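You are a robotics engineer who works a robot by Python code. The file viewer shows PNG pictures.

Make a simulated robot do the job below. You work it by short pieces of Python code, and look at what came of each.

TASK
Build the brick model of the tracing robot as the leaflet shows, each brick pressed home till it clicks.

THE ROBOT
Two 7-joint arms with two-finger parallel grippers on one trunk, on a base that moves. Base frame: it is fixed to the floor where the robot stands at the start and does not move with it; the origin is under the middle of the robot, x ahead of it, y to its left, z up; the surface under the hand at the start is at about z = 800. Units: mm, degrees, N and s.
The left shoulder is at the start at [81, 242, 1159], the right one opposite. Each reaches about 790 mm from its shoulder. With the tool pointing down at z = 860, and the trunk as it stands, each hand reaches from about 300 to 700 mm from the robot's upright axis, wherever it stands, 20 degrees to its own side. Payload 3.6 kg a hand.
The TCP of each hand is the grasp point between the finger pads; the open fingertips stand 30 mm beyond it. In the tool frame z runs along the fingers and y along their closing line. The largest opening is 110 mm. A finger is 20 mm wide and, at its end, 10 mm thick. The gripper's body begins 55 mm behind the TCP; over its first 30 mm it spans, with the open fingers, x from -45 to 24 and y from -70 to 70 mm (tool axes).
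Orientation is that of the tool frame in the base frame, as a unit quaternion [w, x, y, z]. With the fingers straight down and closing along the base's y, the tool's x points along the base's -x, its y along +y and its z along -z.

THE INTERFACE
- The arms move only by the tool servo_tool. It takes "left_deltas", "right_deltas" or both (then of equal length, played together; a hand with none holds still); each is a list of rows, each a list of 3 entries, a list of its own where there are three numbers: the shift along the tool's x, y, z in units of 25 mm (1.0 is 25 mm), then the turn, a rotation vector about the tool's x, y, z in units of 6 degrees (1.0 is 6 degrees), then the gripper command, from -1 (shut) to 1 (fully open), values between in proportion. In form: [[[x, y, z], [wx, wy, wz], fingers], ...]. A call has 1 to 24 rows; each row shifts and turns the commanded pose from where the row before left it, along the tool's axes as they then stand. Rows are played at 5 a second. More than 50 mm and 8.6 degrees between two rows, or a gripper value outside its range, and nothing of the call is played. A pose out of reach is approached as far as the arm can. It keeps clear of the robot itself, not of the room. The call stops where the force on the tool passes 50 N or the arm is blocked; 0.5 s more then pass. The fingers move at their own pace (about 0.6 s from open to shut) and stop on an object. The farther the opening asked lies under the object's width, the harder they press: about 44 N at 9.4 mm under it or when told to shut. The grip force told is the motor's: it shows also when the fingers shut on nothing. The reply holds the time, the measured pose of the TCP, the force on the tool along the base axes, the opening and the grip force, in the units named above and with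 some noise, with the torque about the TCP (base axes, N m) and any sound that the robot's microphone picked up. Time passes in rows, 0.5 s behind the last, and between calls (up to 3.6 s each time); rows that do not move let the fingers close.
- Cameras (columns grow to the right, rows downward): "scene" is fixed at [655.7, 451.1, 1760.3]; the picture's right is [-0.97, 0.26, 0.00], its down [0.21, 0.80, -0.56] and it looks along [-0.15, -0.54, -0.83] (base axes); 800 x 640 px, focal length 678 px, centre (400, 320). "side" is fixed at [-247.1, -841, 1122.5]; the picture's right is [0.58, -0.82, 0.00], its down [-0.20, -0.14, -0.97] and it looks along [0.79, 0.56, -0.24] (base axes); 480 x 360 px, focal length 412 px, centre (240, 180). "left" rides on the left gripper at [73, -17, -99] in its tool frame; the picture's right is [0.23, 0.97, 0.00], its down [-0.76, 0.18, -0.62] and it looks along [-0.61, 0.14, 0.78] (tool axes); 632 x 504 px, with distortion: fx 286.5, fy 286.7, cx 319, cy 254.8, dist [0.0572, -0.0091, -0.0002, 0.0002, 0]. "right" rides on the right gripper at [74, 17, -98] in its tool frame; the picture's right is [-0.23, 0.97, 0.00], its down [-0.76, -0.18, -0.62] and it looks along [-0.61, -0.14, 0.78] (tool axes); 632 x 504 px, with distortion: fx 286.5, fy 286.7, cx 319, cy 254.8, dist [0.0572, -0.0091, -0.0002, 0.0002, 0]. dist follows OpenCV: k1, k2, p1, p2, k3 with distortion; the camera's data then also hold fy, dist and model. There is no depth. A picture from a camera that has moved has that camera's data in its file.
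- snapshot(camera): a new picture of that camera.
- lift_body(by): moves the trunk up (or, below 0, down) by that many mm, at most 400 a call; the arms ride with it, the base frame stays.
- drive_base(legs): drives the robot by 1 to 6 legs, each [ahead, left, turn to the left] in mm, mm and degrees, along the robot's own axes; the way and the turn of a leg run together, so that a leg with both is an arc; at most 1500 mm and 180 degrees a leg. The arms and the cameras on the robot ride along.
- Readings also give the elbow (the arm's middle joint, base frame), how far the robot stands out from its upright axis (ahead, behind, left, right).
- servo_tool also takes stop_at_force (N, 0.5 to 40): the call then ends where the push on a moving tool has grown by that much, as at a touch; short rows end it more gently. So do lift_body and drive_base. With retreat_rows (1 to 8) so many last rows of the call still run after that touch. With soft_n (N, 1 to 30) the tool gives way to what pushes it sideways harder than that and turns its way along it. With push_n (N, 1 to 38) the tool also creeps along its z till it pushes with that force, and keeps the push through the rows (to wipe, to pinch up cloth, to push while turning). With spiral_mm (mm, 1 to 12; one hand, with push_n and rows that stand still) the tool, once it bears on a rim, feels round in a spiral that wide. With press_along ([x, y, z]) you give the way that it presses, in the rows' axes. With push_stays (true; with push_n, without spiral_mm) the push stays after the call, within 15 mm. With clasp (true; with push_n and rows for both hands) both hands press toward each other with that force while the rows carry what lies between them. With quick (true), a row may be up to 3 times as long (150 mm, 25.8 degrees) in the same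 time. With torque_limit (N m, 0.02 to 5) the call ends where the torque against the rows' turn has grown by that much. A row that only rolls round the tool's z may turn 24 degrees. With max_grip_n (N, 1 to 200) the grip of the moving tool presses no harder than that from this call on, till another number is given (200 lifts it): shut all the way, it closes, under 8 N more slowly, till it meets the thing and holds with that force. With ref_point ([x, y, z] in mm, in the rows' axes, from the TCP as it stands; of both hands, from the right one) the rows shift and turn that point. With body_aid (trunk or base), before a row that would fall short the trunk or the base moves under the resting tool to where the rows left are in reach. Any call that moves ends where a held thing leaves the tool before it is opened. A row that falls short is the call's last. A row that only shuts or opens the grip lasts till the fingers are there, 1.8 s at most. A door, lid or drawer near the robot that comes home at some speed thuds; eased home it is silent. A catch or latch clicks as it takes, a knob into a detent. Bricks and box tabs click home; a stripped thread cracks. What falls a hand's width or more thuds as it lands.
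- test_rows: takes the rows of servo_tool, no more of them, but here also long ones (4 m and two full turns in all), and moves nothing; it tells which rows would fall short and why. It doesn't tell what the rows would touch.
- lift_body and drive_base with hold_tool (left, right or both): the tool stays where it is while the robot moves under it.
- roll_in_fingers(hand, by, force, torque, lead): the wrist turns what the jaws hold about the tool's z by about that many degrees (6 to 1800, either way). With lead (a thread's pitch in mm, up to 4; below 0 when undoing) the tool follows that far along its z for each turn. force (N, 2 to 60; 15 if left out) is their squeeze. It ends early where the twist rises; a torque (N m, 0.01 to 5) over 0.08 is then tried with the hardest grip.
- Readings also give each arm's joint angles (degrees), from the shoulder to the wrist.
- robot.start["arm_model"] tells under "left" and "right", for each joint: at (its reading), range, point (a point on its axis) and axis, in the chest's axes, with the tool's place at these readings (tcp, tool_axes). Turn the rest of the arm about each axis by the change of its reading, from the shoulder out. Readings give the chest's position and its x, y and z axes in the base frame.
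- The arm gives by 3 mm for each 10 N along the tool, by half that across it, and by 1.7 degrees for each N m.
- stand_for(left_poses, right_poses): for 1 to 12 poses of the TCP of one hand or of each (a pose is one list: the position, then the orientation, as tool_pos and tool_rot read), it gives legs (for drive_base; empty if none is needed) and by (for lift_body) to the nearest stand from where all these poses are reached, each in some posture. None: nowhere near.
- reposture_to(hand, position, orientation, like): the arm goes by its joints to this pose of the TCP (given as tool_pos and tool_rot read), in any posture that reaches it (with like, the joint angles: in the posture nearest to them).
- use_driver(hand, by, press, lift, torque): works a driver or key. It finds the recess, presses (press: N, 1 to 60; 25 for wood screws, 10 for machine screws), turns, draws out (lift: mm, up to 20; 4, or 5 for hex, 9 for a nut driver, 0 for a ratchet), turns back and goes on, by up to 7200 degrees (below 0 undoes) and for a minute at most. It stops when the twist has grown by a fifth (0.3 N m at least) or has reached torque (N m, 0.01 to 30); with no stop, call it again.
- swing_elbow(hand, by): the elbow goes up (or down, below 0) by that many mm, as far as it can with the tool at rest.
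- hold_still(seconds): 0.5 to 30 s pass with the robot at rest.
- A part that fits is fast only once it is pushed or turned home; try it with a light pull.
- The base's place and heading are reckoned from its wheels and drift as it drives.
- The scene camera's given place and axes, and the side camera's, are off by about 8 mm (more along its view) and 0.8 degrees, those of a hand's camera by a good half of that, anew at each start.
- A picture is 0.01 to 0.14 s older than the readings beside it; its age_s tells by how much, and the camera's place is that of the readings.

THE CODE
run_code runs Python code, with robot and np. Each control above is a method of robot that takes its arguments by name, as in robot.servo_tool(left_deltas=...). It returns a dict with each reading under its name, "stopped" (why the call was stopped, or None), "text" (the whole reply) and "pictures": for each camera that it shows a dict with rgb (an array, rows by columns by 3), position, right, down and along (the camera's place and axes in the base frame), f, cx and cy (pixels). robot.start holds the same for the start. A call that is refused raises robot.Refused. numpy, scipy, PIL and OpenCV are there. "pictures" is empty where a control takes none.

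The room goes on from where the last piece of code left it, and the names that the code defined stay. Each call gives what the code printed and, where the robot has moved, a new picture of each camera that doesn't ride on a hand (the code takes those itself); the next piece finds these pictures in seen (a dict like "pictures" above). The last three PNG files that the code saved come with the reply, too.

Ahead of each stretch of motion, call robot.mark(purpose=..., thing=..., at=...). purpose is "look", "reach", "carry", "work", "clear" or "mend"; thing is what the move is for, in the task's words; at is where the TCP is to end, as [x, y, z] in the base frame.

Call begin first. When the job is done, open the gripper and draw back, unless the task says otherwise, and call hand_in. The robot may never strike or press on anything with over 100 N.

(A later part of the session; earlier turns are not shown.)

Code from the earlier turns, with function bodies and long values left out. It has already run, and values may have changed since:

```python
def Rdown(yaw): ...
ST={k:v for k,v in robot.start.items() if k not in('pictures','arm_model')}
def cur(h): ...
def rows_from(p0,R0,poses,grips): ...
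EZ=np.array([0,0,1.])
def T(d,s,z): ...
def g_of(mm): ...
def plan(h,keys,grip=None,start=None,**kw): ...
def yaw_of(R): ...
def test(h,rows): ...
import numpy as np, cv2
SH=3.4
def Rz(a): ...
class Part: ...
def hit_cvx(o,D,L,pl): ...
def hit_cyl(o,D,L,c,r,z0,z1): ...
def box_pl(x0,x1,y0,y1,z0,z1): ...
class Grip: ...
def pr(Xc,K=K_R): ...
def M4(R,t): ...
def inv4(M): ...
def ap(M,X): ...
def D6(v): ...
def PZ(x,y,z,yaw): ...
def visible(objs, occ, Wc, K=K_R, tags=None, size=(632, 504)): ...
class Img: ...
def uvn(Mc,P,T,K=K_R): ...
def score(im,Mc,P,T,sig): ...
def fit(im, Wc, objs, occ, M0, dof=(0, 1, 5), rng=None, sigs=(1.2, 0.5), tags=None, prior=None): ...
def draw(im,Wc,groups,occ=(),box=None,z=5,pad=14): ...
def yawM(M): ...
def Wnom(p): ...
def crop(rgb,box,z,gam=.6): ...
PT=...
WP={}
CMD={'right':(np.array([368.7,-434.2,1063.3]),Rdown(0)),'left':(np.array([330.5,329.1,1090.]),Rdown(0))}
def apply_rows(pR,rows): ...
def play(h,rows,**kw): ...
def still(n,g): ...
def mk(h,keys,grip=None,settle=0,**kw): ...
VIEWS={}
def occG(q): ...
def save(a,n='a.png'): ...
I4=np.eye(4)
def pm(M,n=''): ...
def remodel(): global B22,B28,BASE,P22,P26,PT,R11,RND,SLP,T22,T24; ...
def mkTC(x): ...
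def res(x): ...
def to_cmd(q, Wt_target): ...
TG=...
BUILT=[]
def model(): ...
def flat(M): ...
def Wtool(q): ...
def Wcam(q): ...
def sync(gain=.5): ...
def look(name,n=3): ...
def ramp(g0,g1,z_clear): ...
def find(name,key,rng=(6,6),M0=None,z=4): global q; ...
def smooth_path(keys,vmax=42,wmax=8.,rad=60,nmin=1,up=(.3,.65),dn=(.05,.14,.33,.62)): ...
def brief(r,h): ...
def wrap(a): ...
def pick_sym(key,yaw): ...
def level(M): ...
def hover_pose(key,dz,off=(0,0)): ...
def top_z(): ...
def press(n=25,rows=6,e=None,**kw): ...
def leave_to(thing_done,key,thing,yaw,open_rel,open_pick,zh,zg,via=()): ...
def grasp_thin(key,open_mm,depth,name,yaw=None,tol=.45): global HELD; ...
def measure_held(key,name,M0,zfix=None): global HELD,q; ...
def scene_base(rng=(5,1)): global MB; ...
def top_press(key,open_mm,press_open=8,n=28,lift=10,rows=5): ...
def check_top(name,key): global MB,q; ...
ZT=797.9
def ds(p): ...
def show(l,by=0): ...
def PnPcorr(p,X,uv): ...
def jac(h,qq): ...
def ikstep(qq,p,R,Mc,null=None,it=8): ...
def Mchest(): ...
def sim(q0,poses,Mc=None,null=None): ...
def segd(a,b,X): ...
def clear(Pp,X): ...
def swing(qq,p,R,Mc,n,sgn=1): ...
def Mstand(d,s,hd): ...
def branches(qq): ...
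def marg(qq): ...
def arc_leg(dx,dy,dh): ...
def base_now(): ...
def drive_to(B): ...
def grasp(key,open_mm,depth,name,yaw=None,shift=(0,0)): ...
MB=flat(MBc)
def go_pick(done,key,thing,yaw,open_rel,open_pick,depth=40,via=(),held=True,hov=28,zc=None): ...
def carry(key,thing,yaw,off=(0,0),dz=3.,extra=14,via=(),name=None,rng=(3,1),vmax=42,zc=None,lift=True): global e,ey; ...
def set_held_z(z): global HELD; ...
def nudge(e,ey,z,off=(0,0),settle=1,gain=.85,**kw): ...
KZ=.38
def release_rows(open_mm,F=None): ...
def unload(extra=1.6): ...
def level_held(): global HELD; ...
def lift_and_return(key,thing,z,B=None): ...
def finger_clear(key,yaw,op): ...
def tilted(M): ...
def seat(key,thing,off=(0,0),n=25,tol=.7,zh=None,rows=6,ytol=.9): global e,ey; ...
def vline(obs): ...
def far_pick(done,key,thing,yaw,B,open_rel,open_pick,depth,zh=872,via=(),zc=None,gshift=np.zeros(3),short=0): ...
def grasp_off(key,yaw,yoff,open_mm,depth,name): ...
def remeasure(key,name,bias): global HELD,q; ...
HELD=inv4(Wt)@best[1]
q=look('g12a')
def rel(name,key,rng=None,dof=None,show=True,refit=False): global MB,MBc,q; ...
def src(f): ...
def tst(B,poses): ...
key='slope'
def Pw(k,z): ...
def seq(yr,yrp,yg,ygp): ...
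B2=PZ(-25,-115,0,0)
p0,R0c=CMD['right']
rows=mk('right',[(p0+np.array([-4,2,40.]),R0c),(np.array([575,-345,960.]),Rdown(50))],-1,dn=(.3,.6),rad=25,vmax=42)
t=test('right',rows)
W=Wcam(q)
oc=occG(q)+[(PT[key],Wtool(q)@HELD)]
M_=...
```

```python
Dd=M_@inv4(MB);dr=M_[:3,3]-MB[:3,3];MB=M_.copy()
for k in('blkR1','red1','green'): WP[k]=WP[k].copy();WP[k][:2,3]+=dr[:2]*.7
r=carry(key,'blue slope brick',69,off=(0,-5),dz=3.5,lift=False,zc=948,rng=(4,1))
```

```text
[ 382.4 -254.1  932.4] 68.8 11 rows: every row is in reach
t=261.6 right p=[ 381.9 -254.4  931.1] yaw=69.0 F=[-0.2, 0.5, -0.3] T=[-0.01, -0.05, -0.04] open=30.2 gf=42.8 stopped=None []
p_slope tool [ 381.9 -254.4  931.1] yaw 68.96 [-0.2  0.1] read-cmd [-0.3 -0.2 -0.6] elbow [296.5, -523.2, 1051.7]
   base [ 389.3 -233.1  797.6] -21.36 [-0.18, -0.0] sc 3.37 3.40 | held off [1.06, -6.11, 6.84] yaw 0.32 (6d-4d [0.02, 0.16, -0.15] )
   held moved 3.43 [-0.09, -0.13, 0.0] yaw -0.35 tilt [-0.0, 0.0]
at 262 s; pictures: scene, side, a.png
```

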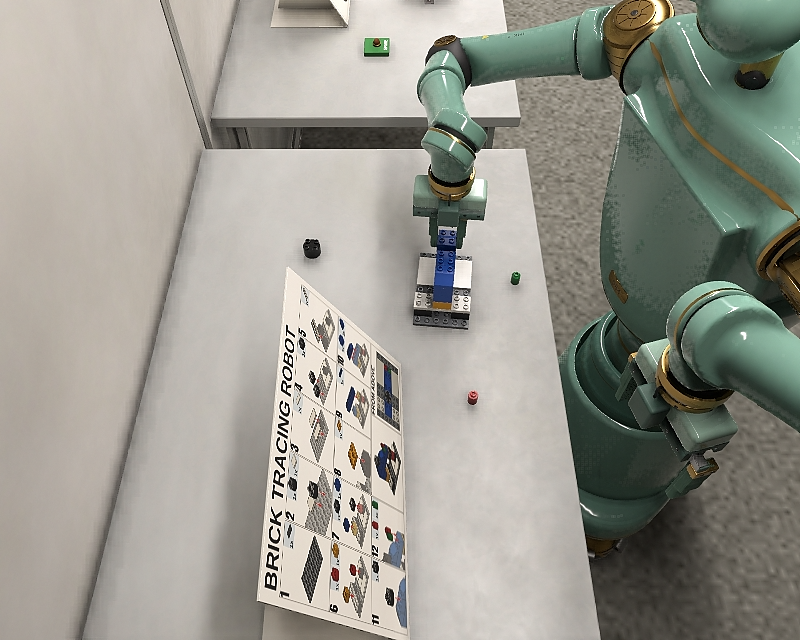

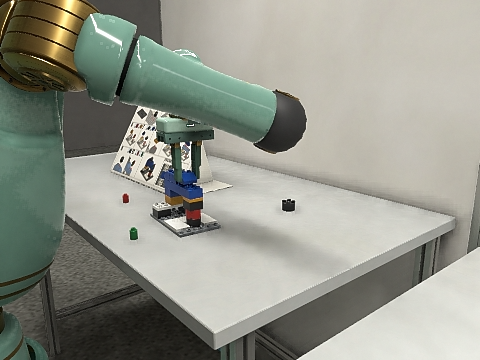

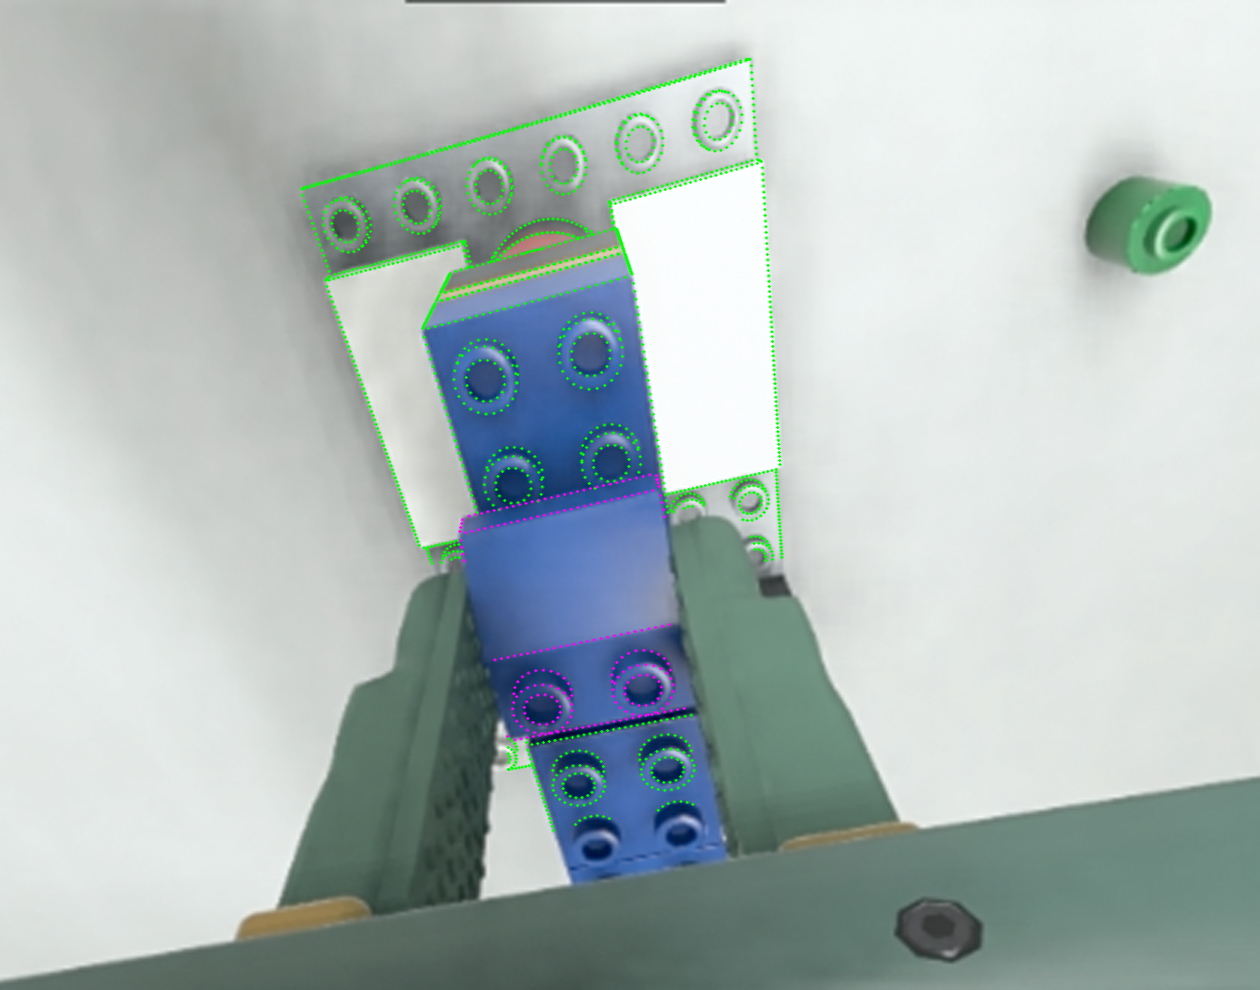

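```python
ok=seat(key,'blue slope brick',off=(0,-.3),n=25);print(ok)
```

```text
t=262.6 right p=[ 382.3 -249.7  931.1] yaw=68.5 F=[-0.1, 0.0, -0.4] T=[0.03, 0.02, -0.02] open=30.2 gf=43.5 stopped=None []
n_slope tool [ 382.3 -249.7  931.1] yaw 68.40 [-0.2  0.1] read-cmd [-0.8 -0.4 -0.6] elbow [296.6, -515.6, 1052.4]
   base [ 389.4 -233.6  797.9] -21.42 [-0.18, 0.07] sc 3.41 3.42 | held off [-0.42, -1.23, 6.49] yaw -0.16 (6d-4d [0.0, 0.09, -0.08] )
t=263.4 right p=[ 383.3 -249.7  930.8] yaw=68.5 F=[-0.7, -0.7, -0.7] T=[0.01, -0.01, -0.03] open=30.2 gf=43.3 stopped=None []
n_slope tool [ 383.3 -249.7  930.8] yaw 68.45 [-0.3  0. ] read-cmd [-0.3 -0.8 -0.9] elbow [300.1, -517.7, 1049.2]
   base [ 389.3 -234.3  797.4] -21.33 [-0.17, 0.09] sc 3.42 3.42 | held off [0.26, -0.31, 6.61] yaw -0.21 (6d-4d [0.04, 0.09, -0.13] )
t=264.8 right p=[ 384.1 -249.3  928.9] yaw=68.5 F=[0.3, -2.9, 24.7] T=[-0.07, 0.22, 0.01] open=30.2 gf=43.4 stopped=None []
s_slope tool [ 384.1 -249.3  928.9] yaw 68.47 [-0.2  0.1] read-cmd [0. 0. 0.] elbow [298.9, -514.1, 1050.2]
   base [ 389.5 -233.8  798.2] -21.39 [-0.24, 0.12] sc 3.39 3.41 | held off [0.95, -0.13, 3.94] yaw -0.14 (6d-4d [0.06, 0.08, -0.09] )
   held moved 3.12 [-0.04, -0.01, 0.0] yaw 0.03 tilt [-0.0, 0.0]
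False
at 265 s; pictures: scene, side, a.png
```

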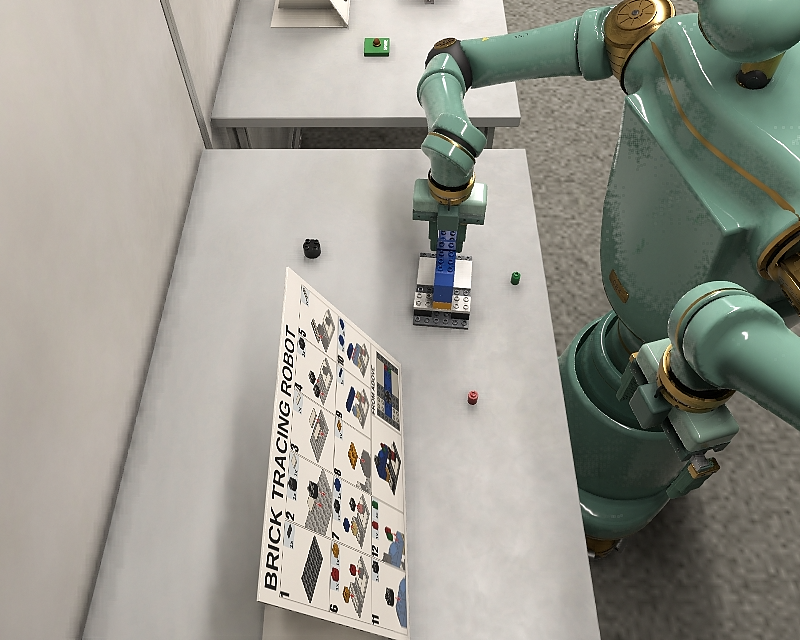

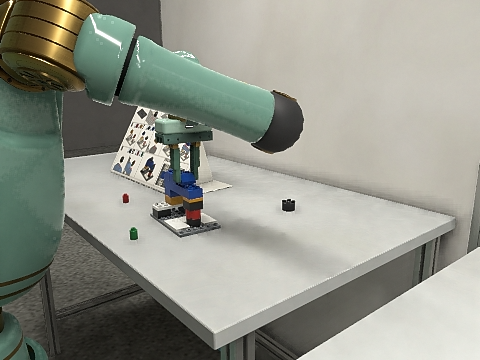

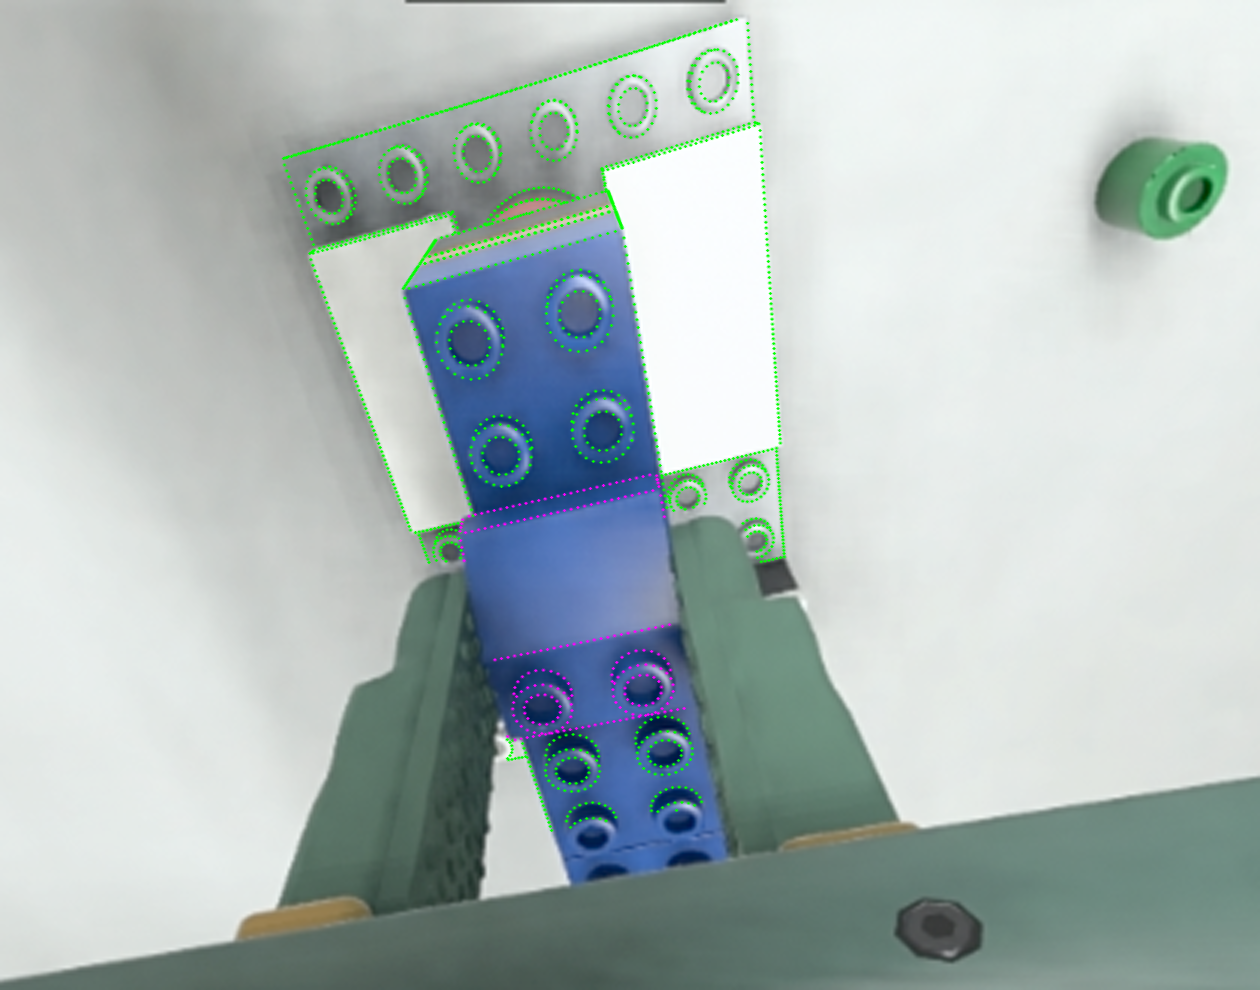

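```python
robot.mark(purpose='mend',thing='blue slope brick',at=[float(x) for x in hover_pose(key,-SH)[0]])
p,R=cur('right');up=max(0,ST['right_contact_force'][2])*KZ;CMD['right']=(p-EZ*up,R)
d=MB[:3,:3]@np.array([-.75,-.15,0])
r=play('right',rows_from(*CMD['right'],[(p+EZ*.8,R),(p+EZ*.8+d,R)],[-1,-1])+still(1,-1))
e,ey=rel('u_slope',key,show=False);print(ST['right_contact_force'])
ok=seat(key,'blue slope brick',off=(0,-.2),n=25,tol=.6);print(ok)
```

```text
t=265.6 right p=[ 382.  -250.1  929. ] yaw=68.5 F=[1.0, 0.3, 0.0] T=[0.0, -0.02, -0.02] open=30.2 gf=43.7 stopped=None []
u_slope tool [ 382.  -250.1  929. ] yaw 68.46 [-0.3  0.1] read-cmd [-1.3 -0.9 -0.7] elbow [297.8, -519.1, 1048.7]
   base [ 388.4 -235.2  797.8] -21.59 [-0.26, 0.08] sc 3.41 3.43 | held off [-0.1, 0.13, 4.46] yaw 0.06 (6d-4d [0.06, 0.12, -0.14] )
[1.0, 0.3, 0.0]
t=267.0 right p=[ 380.8 -249.8  925. ] yaw=68.4 F=[-1.0, -1.6, 26.6] T=[-0.12, 0.15, 0.0] open=30.2 gf=43.4 stopped=None ['heard: click']
s_slope tool [ 380.8 -249.8  925. ] yaw 68.36 [-0.   0.1] read-cmd [0. 0. 0.] elbow [295.4, -517.9, 1046.0]
   base [ 387.2 -235.   798.6] -21.76 [-0.26, 0.09] sc 3.38 3.40 | held off [-0.0, 0.26, -0.34] yaw 0.13 (6d-4d [0.06, 0.11, -0.14] )
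   held moved 3.36 [0.08, -0.01, 0.0] yaw 0.06 tilt [-0.0, 0.0]
True
at 267 s; pictures: scene, side, a.png
```

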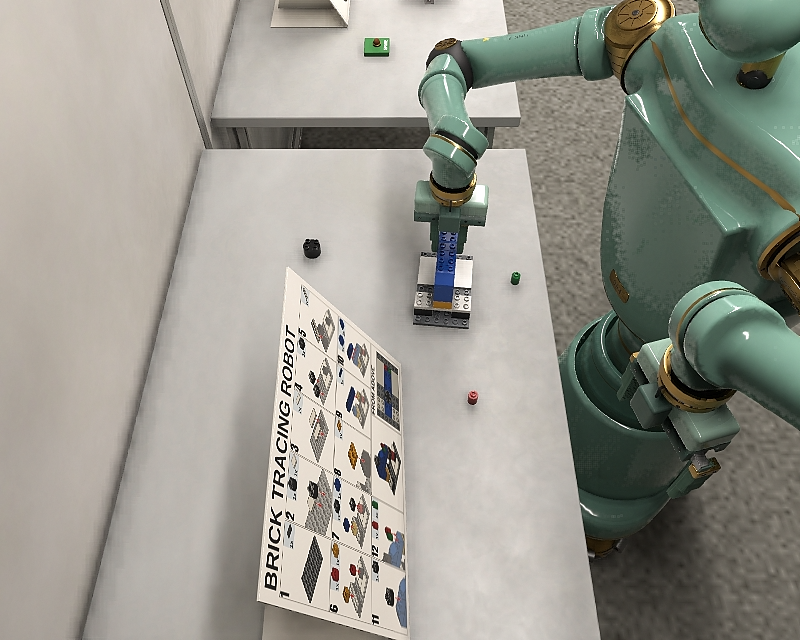

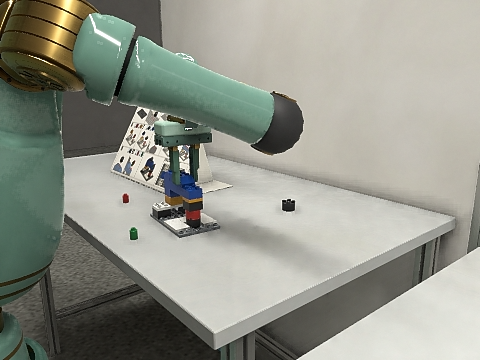

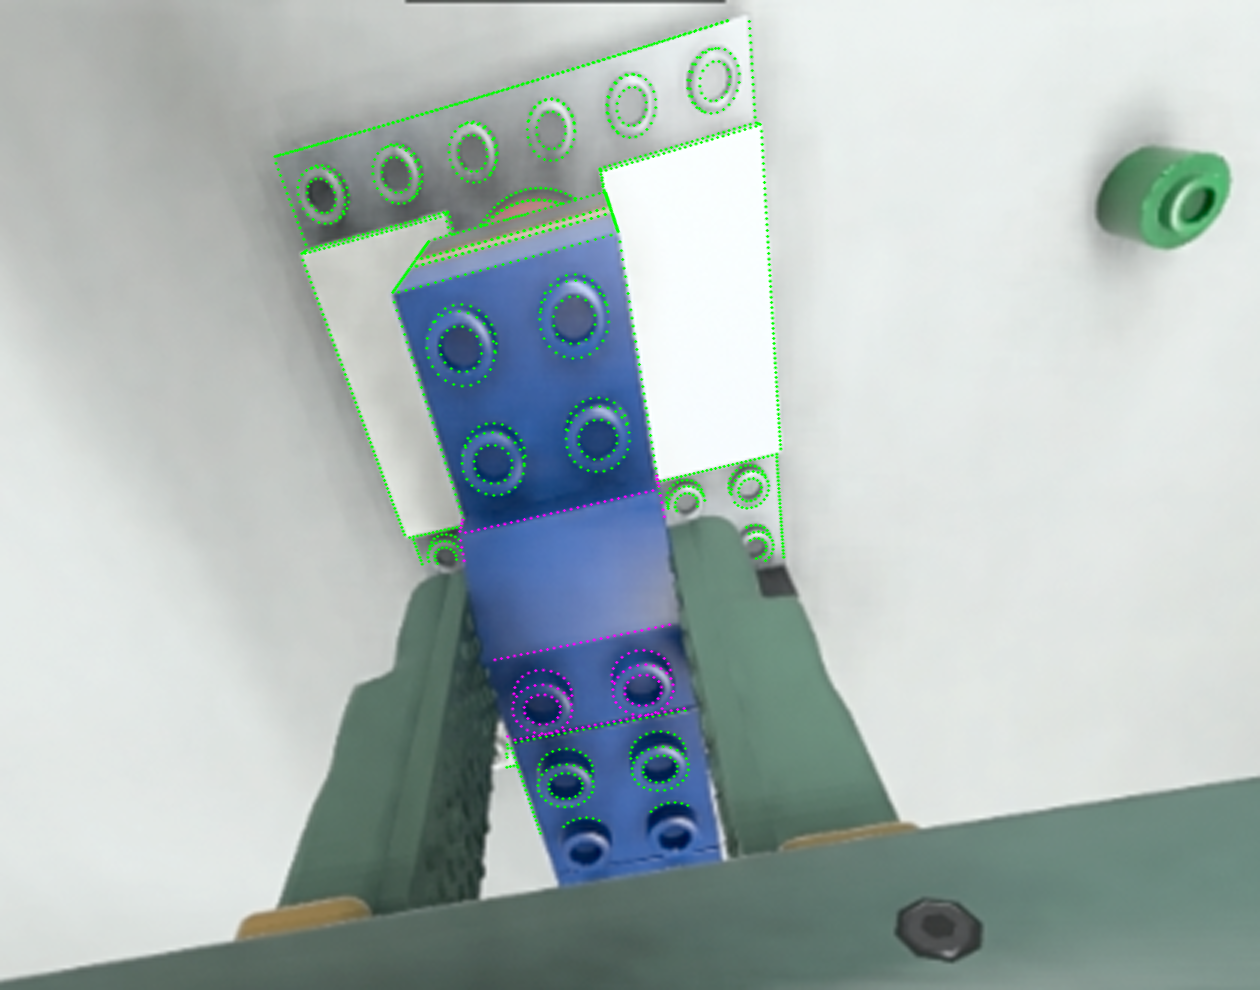

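```python
BUILT.append('slope');MB[2,3]=ZT
M0=WP['green'].copy();M0[2,3]=ZT
Mg_,s_=fit(q['im'],Wcam(q),[(PT['green'],I4)],occG(q),M0,rng=(8,0),dof=(0,1));pm(Mg_,'green %.2f'%s_);pm(M0,'was')
if s_>2.5: WP['green']=Mg_
key='blkR1'
r=go_pick('blue slope brick',key,'black round brick',66.5,42,52,depth=38)
if r is not None: find('blkR1_h',key,rng=(7,10))
```

```text
green 4.12 [258.33, -218.25, 797.9] yaw -0.40 tilt [0.0, 0.0]
was [262.07, -219.38, 797.9] yaw -0.40 tilt [0.0, 0.0]
17 rows: every row is in reach
t=267.9 right p=[ 383.9 -250.5  924. ] yaw=68.4 F=[0.6, 0.1, 0.0] T=[-0.01, -0.02, 0.02] open=42.3 gf=0.1 stopped=None []
t=270.8 right p=[ 599.4 -385.3  863.4] yaw=66.5 F=[0.3, 0.3, -0.1] T=[0.03, 0.0, -0.02] open=52.0 gf=0.0 stopped=None []
blkR1_h tool [ 599.4 -385.3  863.4] yaw 66.53 [-0.3 -0.1] read-cmd [ 0.2  0.  -0.1] elbow [317.2, -459.4, 1026.0]
blkR1 3.81 [596.35, -384.96, 797.9] yaw -21.21 tilt [0.0, 0.0]
  free z 3.86 [596.59, -384.55, 796.82] yaw -21.25 tilt [0.0, 0.0]
at 271 s; pictures: scene, side, a.png
```

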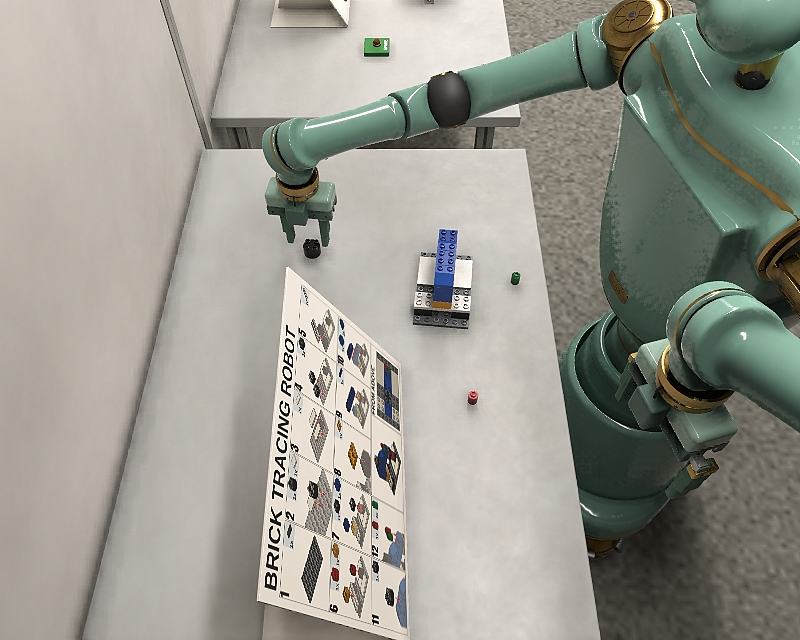

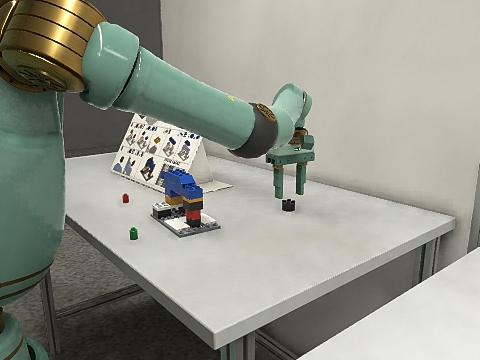

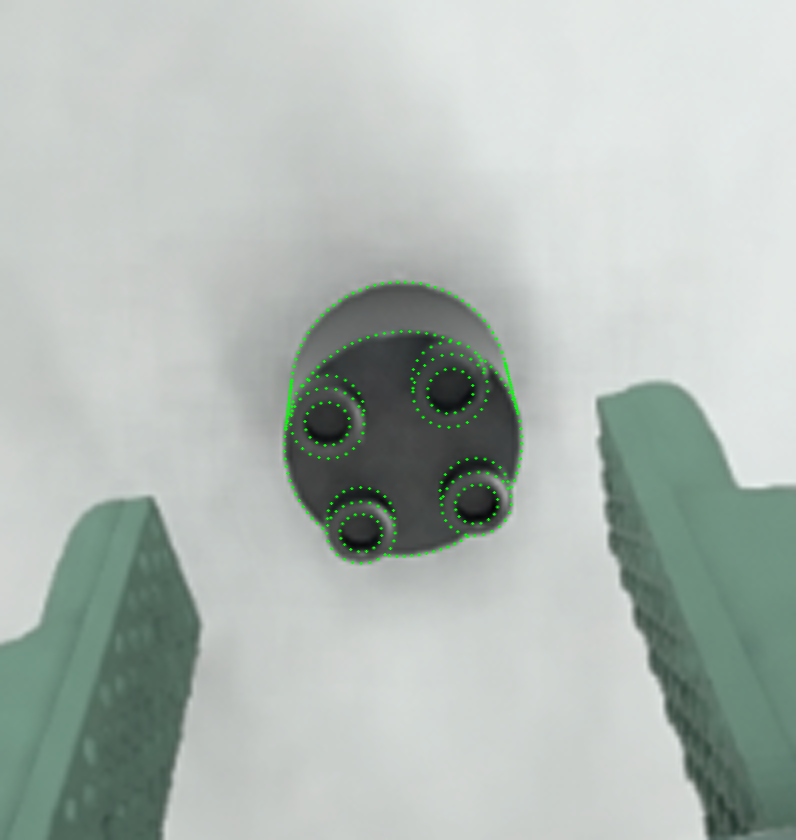

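```python
grasp(key,46,38,'blkR1_g',yaw=yawM(WP[key])+90);pm(HELD,'HELD')
```

```text
t=272.5 right p=[ 595.9 -384.7  835.6] yaw=68.8 F=[0.6, -0.7, -0.4] T=[0.01, -0.01, 0.0] open=29.9 gf=43.8 stopped=None []
blkR1_g tool [ 595.9 -384.7  835.6] yaw 68.84 [-0.2 -0.1] read-cmd [-0.4  0.3 -0.3] elbow [316.1, -455.3, 1017.5]
HELD z fixed 3.47 [-0.42, -0.05, 37.7] yaw -89.95 tilt [0.22, 0.18]
HELD z free 3.49 [-0.67, -0.11, 38.16] yaw -90.03 tilt [0.22, 0.18]
HELD [-0.67, -0.11, 38.16] yaw -90.03 tilt [0.22, 0.18]
at 273 s; pictures: scene, side, a.png
```

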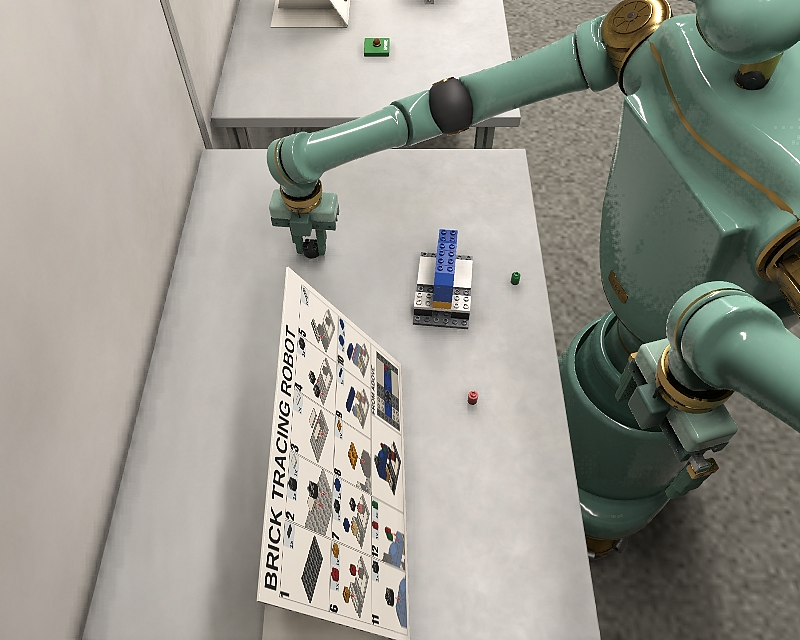

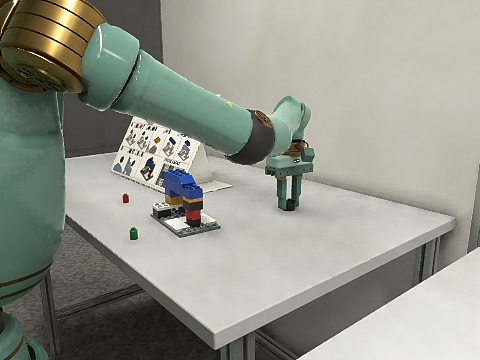

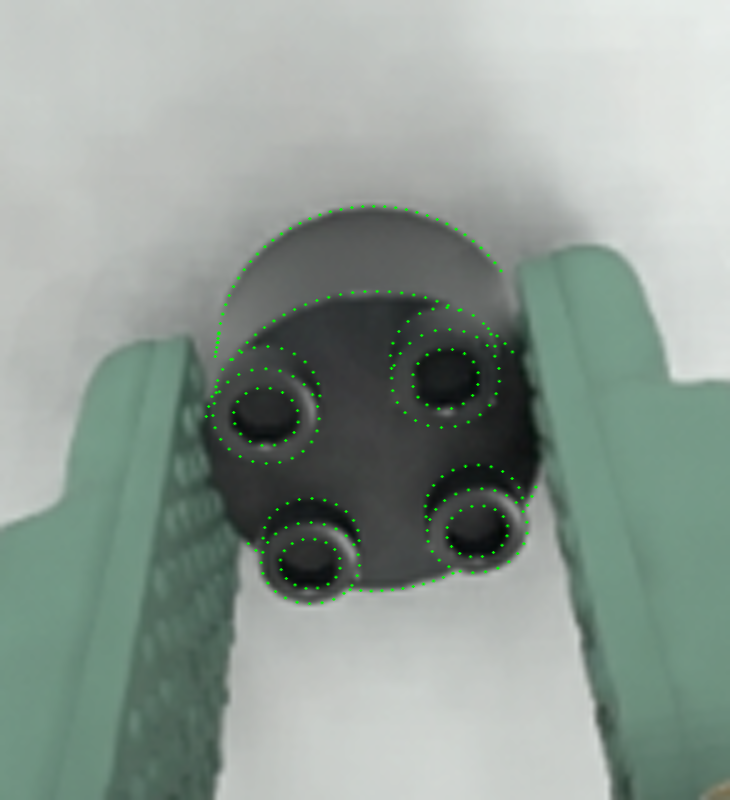

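```python
set_held_z(HELD[2,3]-.6);level_held()
r=carry(key,'black round brick',69,off=(0,0),dz=3)
```

```text
[ 392.6 -220.3  951.5] 68.2 15 rows: every row is in reach
t=275.6 right p=[ 392.  -220.5  950.7] yaw=68.1 F=[0.2, 0.6, 0.5] T=[-0.01, -0.02, 0.02] open=29.9 gf=44.2 stopped=None []
p_blkR1 tool [ 392.  -220.5  950.7] yaw 68.16 [ 0.1 -0.2] read-cmd [-0.3 -0.1 -0.4] elbow [318.3, -489.5, 1067.8]
   base [ 388.2 -235.   798.7] -21.78 [-0.08, 0.06] sc 3.61 3.59 | held off [-1.41, -1.05, 5.68] yaw -0.02 (6d-4d [-0.05, 0.15, -0.09] )
   held moved 3.40 [0.01, -0.03, 0.0] yaw -0.05 tilt [0.0, 0.0]
at 276 s; pictures: scene, side, a.png
```

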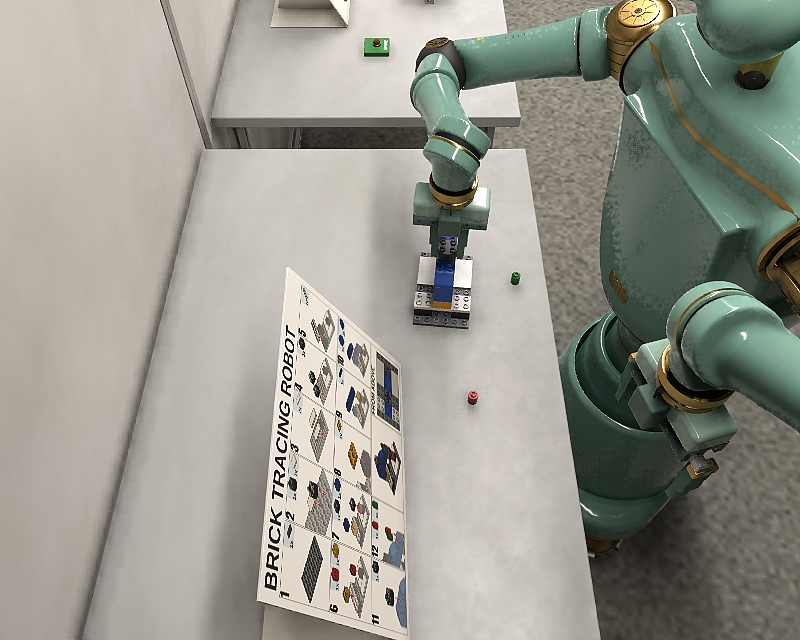

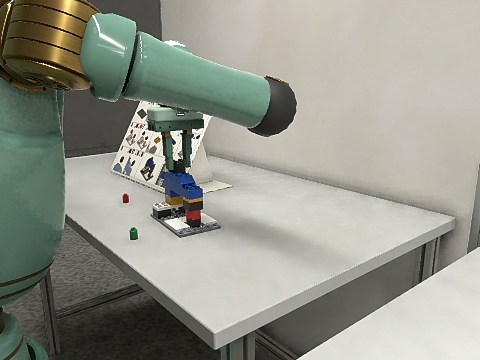

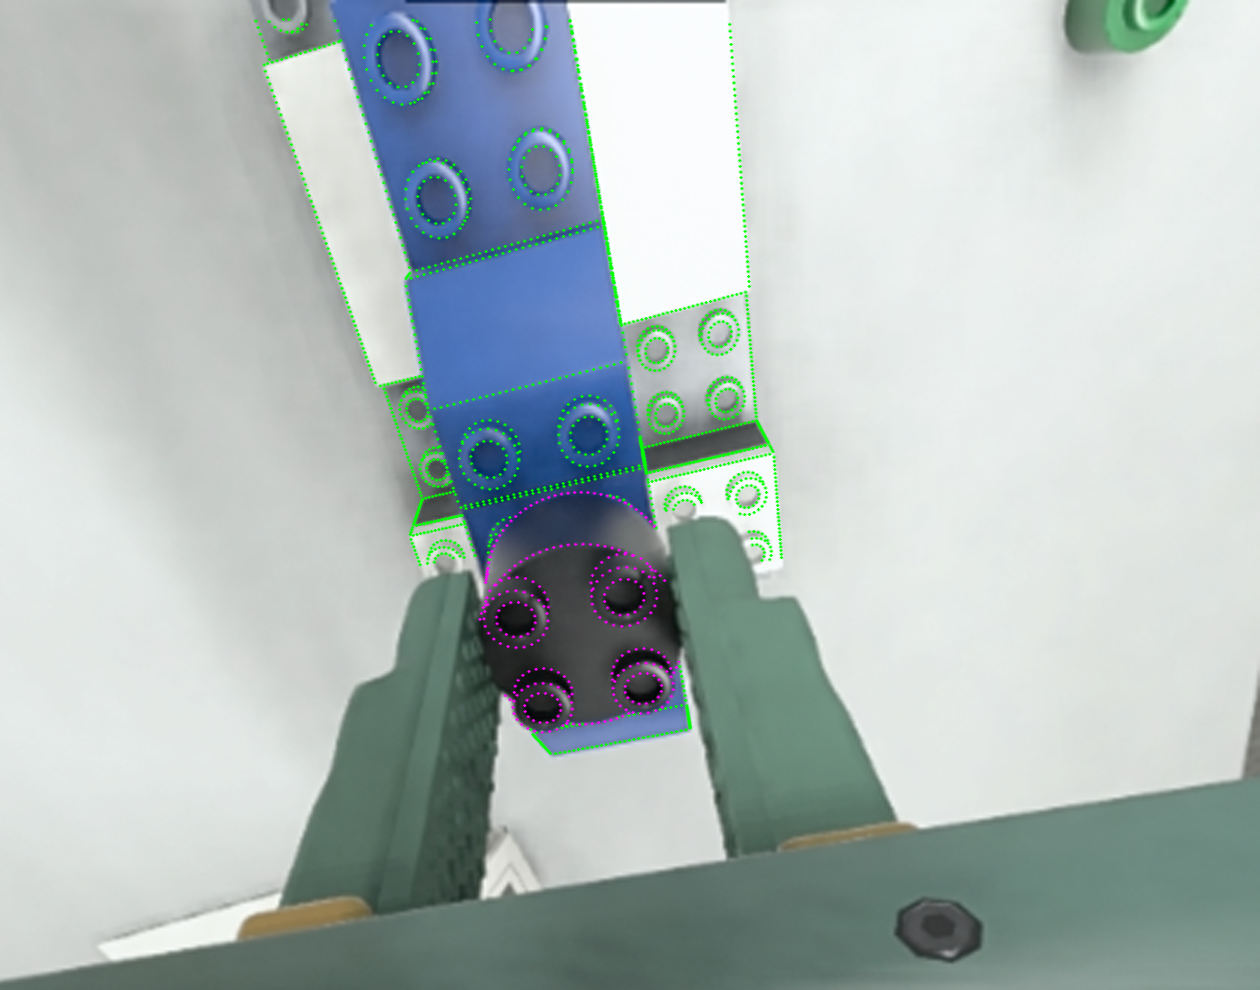

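```python
import os,glob
print(os.getcwd(),[(f,os.path.getsize(f)) for f in glob.glob('*.png')])
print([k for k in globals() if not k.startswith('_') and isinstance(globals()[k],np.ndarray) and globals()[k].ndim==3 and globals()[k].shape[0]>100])
print(list(VIEWS.keys()))
```

```text
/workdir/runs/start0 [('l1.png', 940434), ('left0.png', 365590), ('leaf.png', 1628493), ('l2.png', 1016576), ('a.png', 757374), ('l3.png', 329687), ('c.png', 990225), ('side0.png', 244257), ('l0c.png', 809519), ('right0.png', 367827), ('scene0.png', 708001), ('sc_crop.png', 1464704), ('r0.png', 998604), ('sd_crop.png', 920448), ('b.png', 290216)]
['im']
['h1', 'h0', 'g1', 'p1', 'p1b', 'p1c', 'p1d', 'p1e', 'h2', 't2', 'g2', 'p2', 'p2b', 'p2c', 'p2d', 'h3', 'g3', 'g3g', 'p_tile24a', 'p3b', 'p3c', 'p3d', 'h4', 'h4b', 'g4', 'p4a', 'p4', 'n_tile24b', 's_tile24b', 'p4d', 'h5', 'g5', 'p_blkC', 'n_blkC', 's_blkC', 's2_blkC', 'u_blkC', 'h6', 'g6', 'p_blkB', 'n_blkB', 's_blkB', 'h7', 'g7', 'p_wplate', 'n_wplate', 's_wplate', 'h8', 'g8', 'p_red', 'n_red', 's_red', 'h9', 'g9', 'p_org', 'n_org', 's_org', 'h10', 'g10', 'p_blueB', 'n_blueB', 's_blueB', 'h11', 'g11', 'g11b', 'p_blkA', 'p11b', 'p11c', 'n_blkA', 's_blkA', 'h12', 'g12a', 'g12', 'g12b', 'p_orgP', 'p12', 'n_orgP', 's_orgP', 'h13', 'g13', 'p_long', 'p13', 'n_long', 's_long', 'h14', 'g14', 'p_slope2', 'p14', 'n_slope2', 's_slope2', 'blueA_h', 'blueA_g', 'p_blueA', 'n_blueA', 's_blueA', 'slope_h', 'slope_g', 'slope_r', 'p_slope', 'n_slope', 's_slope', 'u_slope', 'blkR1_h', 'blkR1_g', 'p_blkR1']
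at 276 s; pictures: none, as the robot has not moved
```

View /workdir/runs/start0/leaf.png

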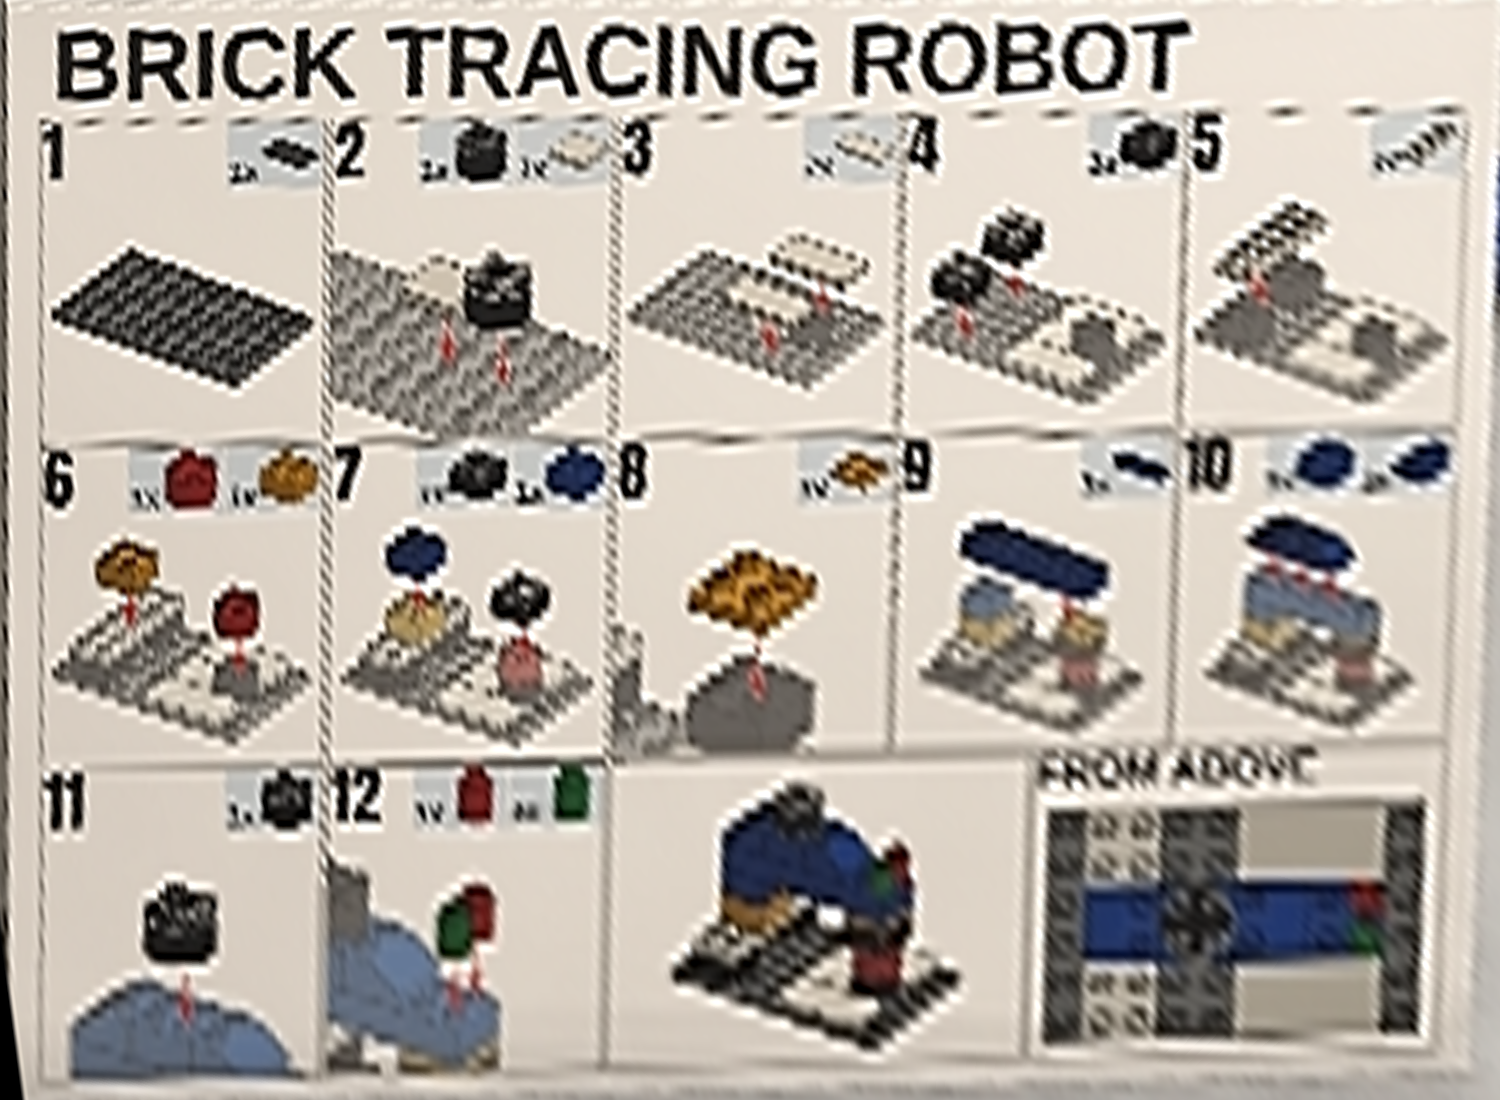

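View /workdir/runs/start0/l1.png

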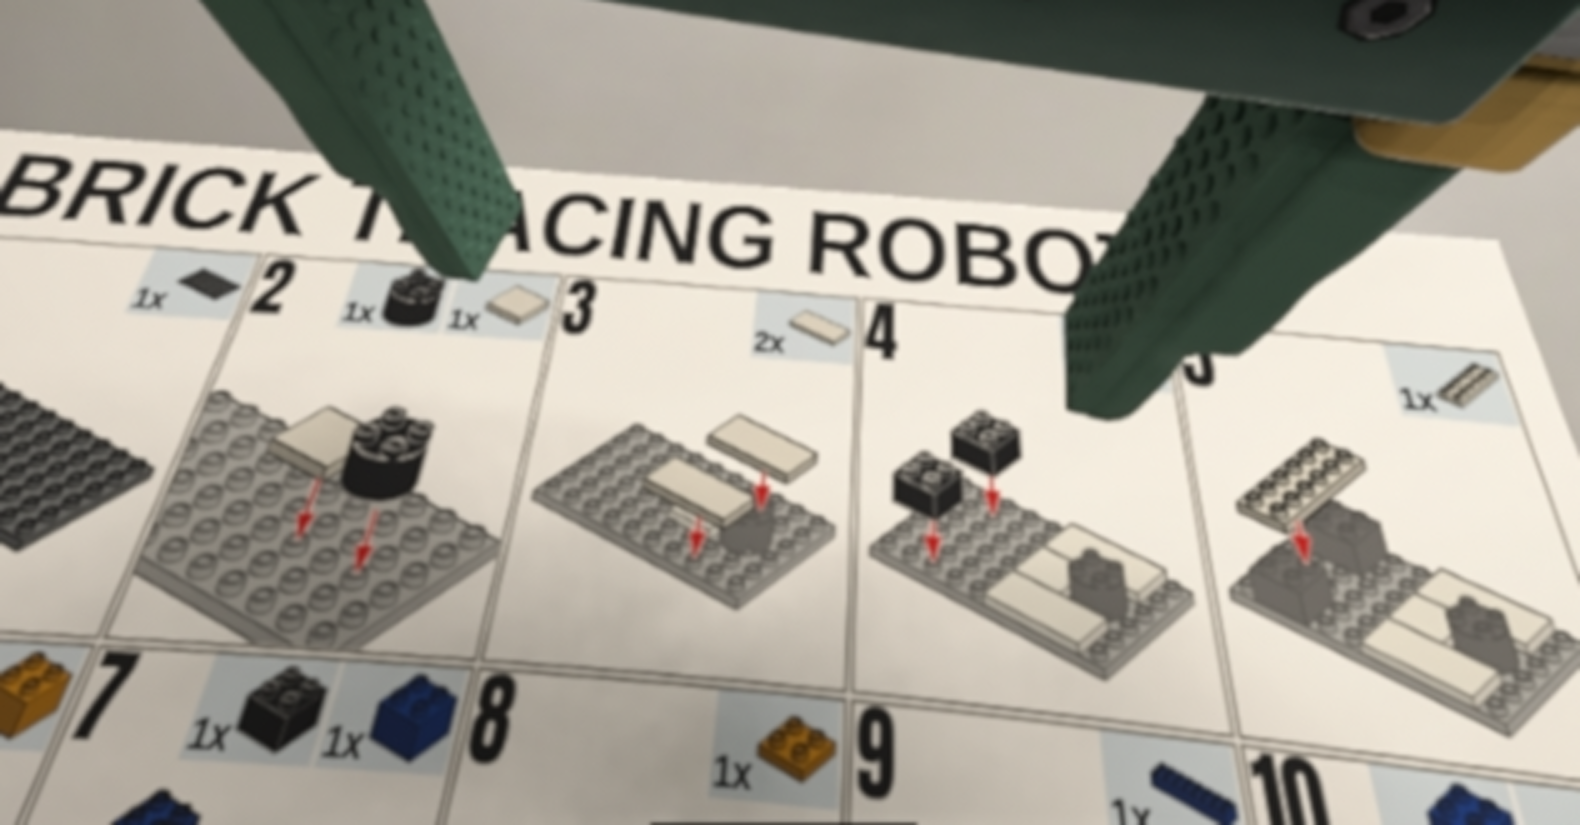

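View /workdir/runs/start0/l2.png

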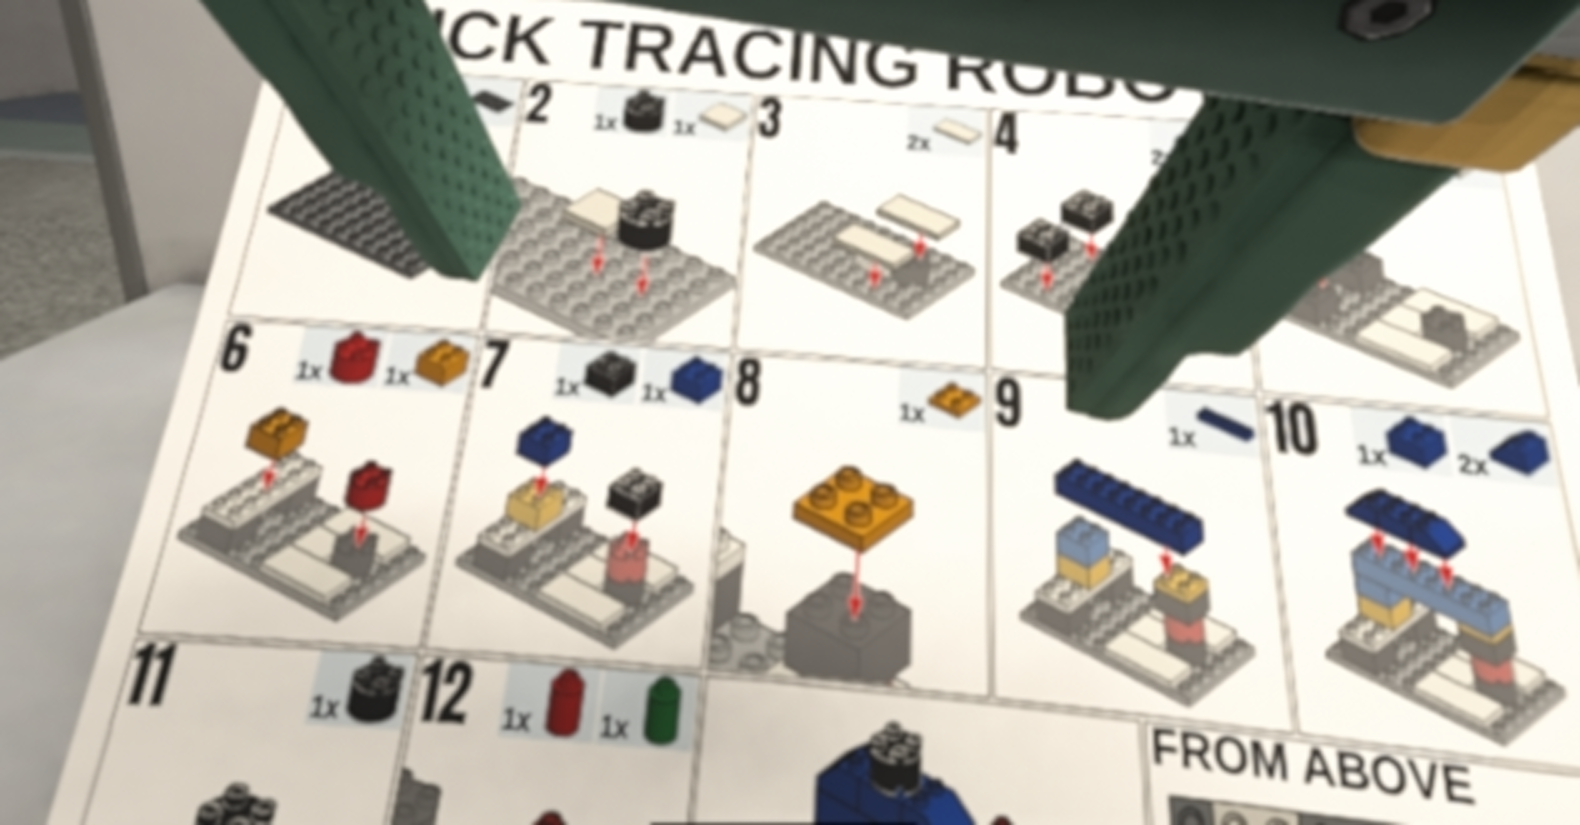

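```python
ok=seat(key,'black round brick',off=(0,0),n=25,tol=.6);print(ok)
```

```text
t=276.3 right p=[ 394.  -220.6  950.6] yaw=68.2 F=[-0.5, 0.9, 0.2] T=[0.04, 0.02, -0.02] open=29.9 gf=43.6 stopped=None []
n_blkR1 tool [ 394.  -220.6  950.6] yaw 68.30 [ 0.1 -0.3] read-cmd [ 0.3 -0.6 -0.5] elbow [322.3, -489.2, 1069.7]
   base [ 388.3 -235.   798.1] -21.66 [-0.03, 0.11] sc 3.44 3.45 | held off [0.31, -0.5, 6.18] yaw -0.02 (6d-4d [-0.1, 0.03, 0.02] )
t=277.7 right p=[ 393.  -219.   943.3] yaw=68.2 F=[-1.1, -3.6, 27.1] T=[-0.11, 0.33, 0.0] open=29.9 gf=44.2 stopped=None ['heard: click']
s_blkR1 tool [ 393.  -219.   943.3] yaw 68.30 [ 0.1 -0.3] read-cmd [0. 0. 0.] elbow [320.0, -488.8, 1061.8]
   base [ 387.5 -234.2  797.4] -21.98 [-0.08, 0.21] sc 3.44 3.44 | held off [-0.06, 0.08, -0.45] yaw 0.30 (6d-4d [-0.03, -0.09, 0.05] )
   held moved 3.35 [0.04, -0.05, 0.0] yaw -0.00 tilt [-0.0, 0.0]
True
at 278 s; pictures: scene, side, a.png
```

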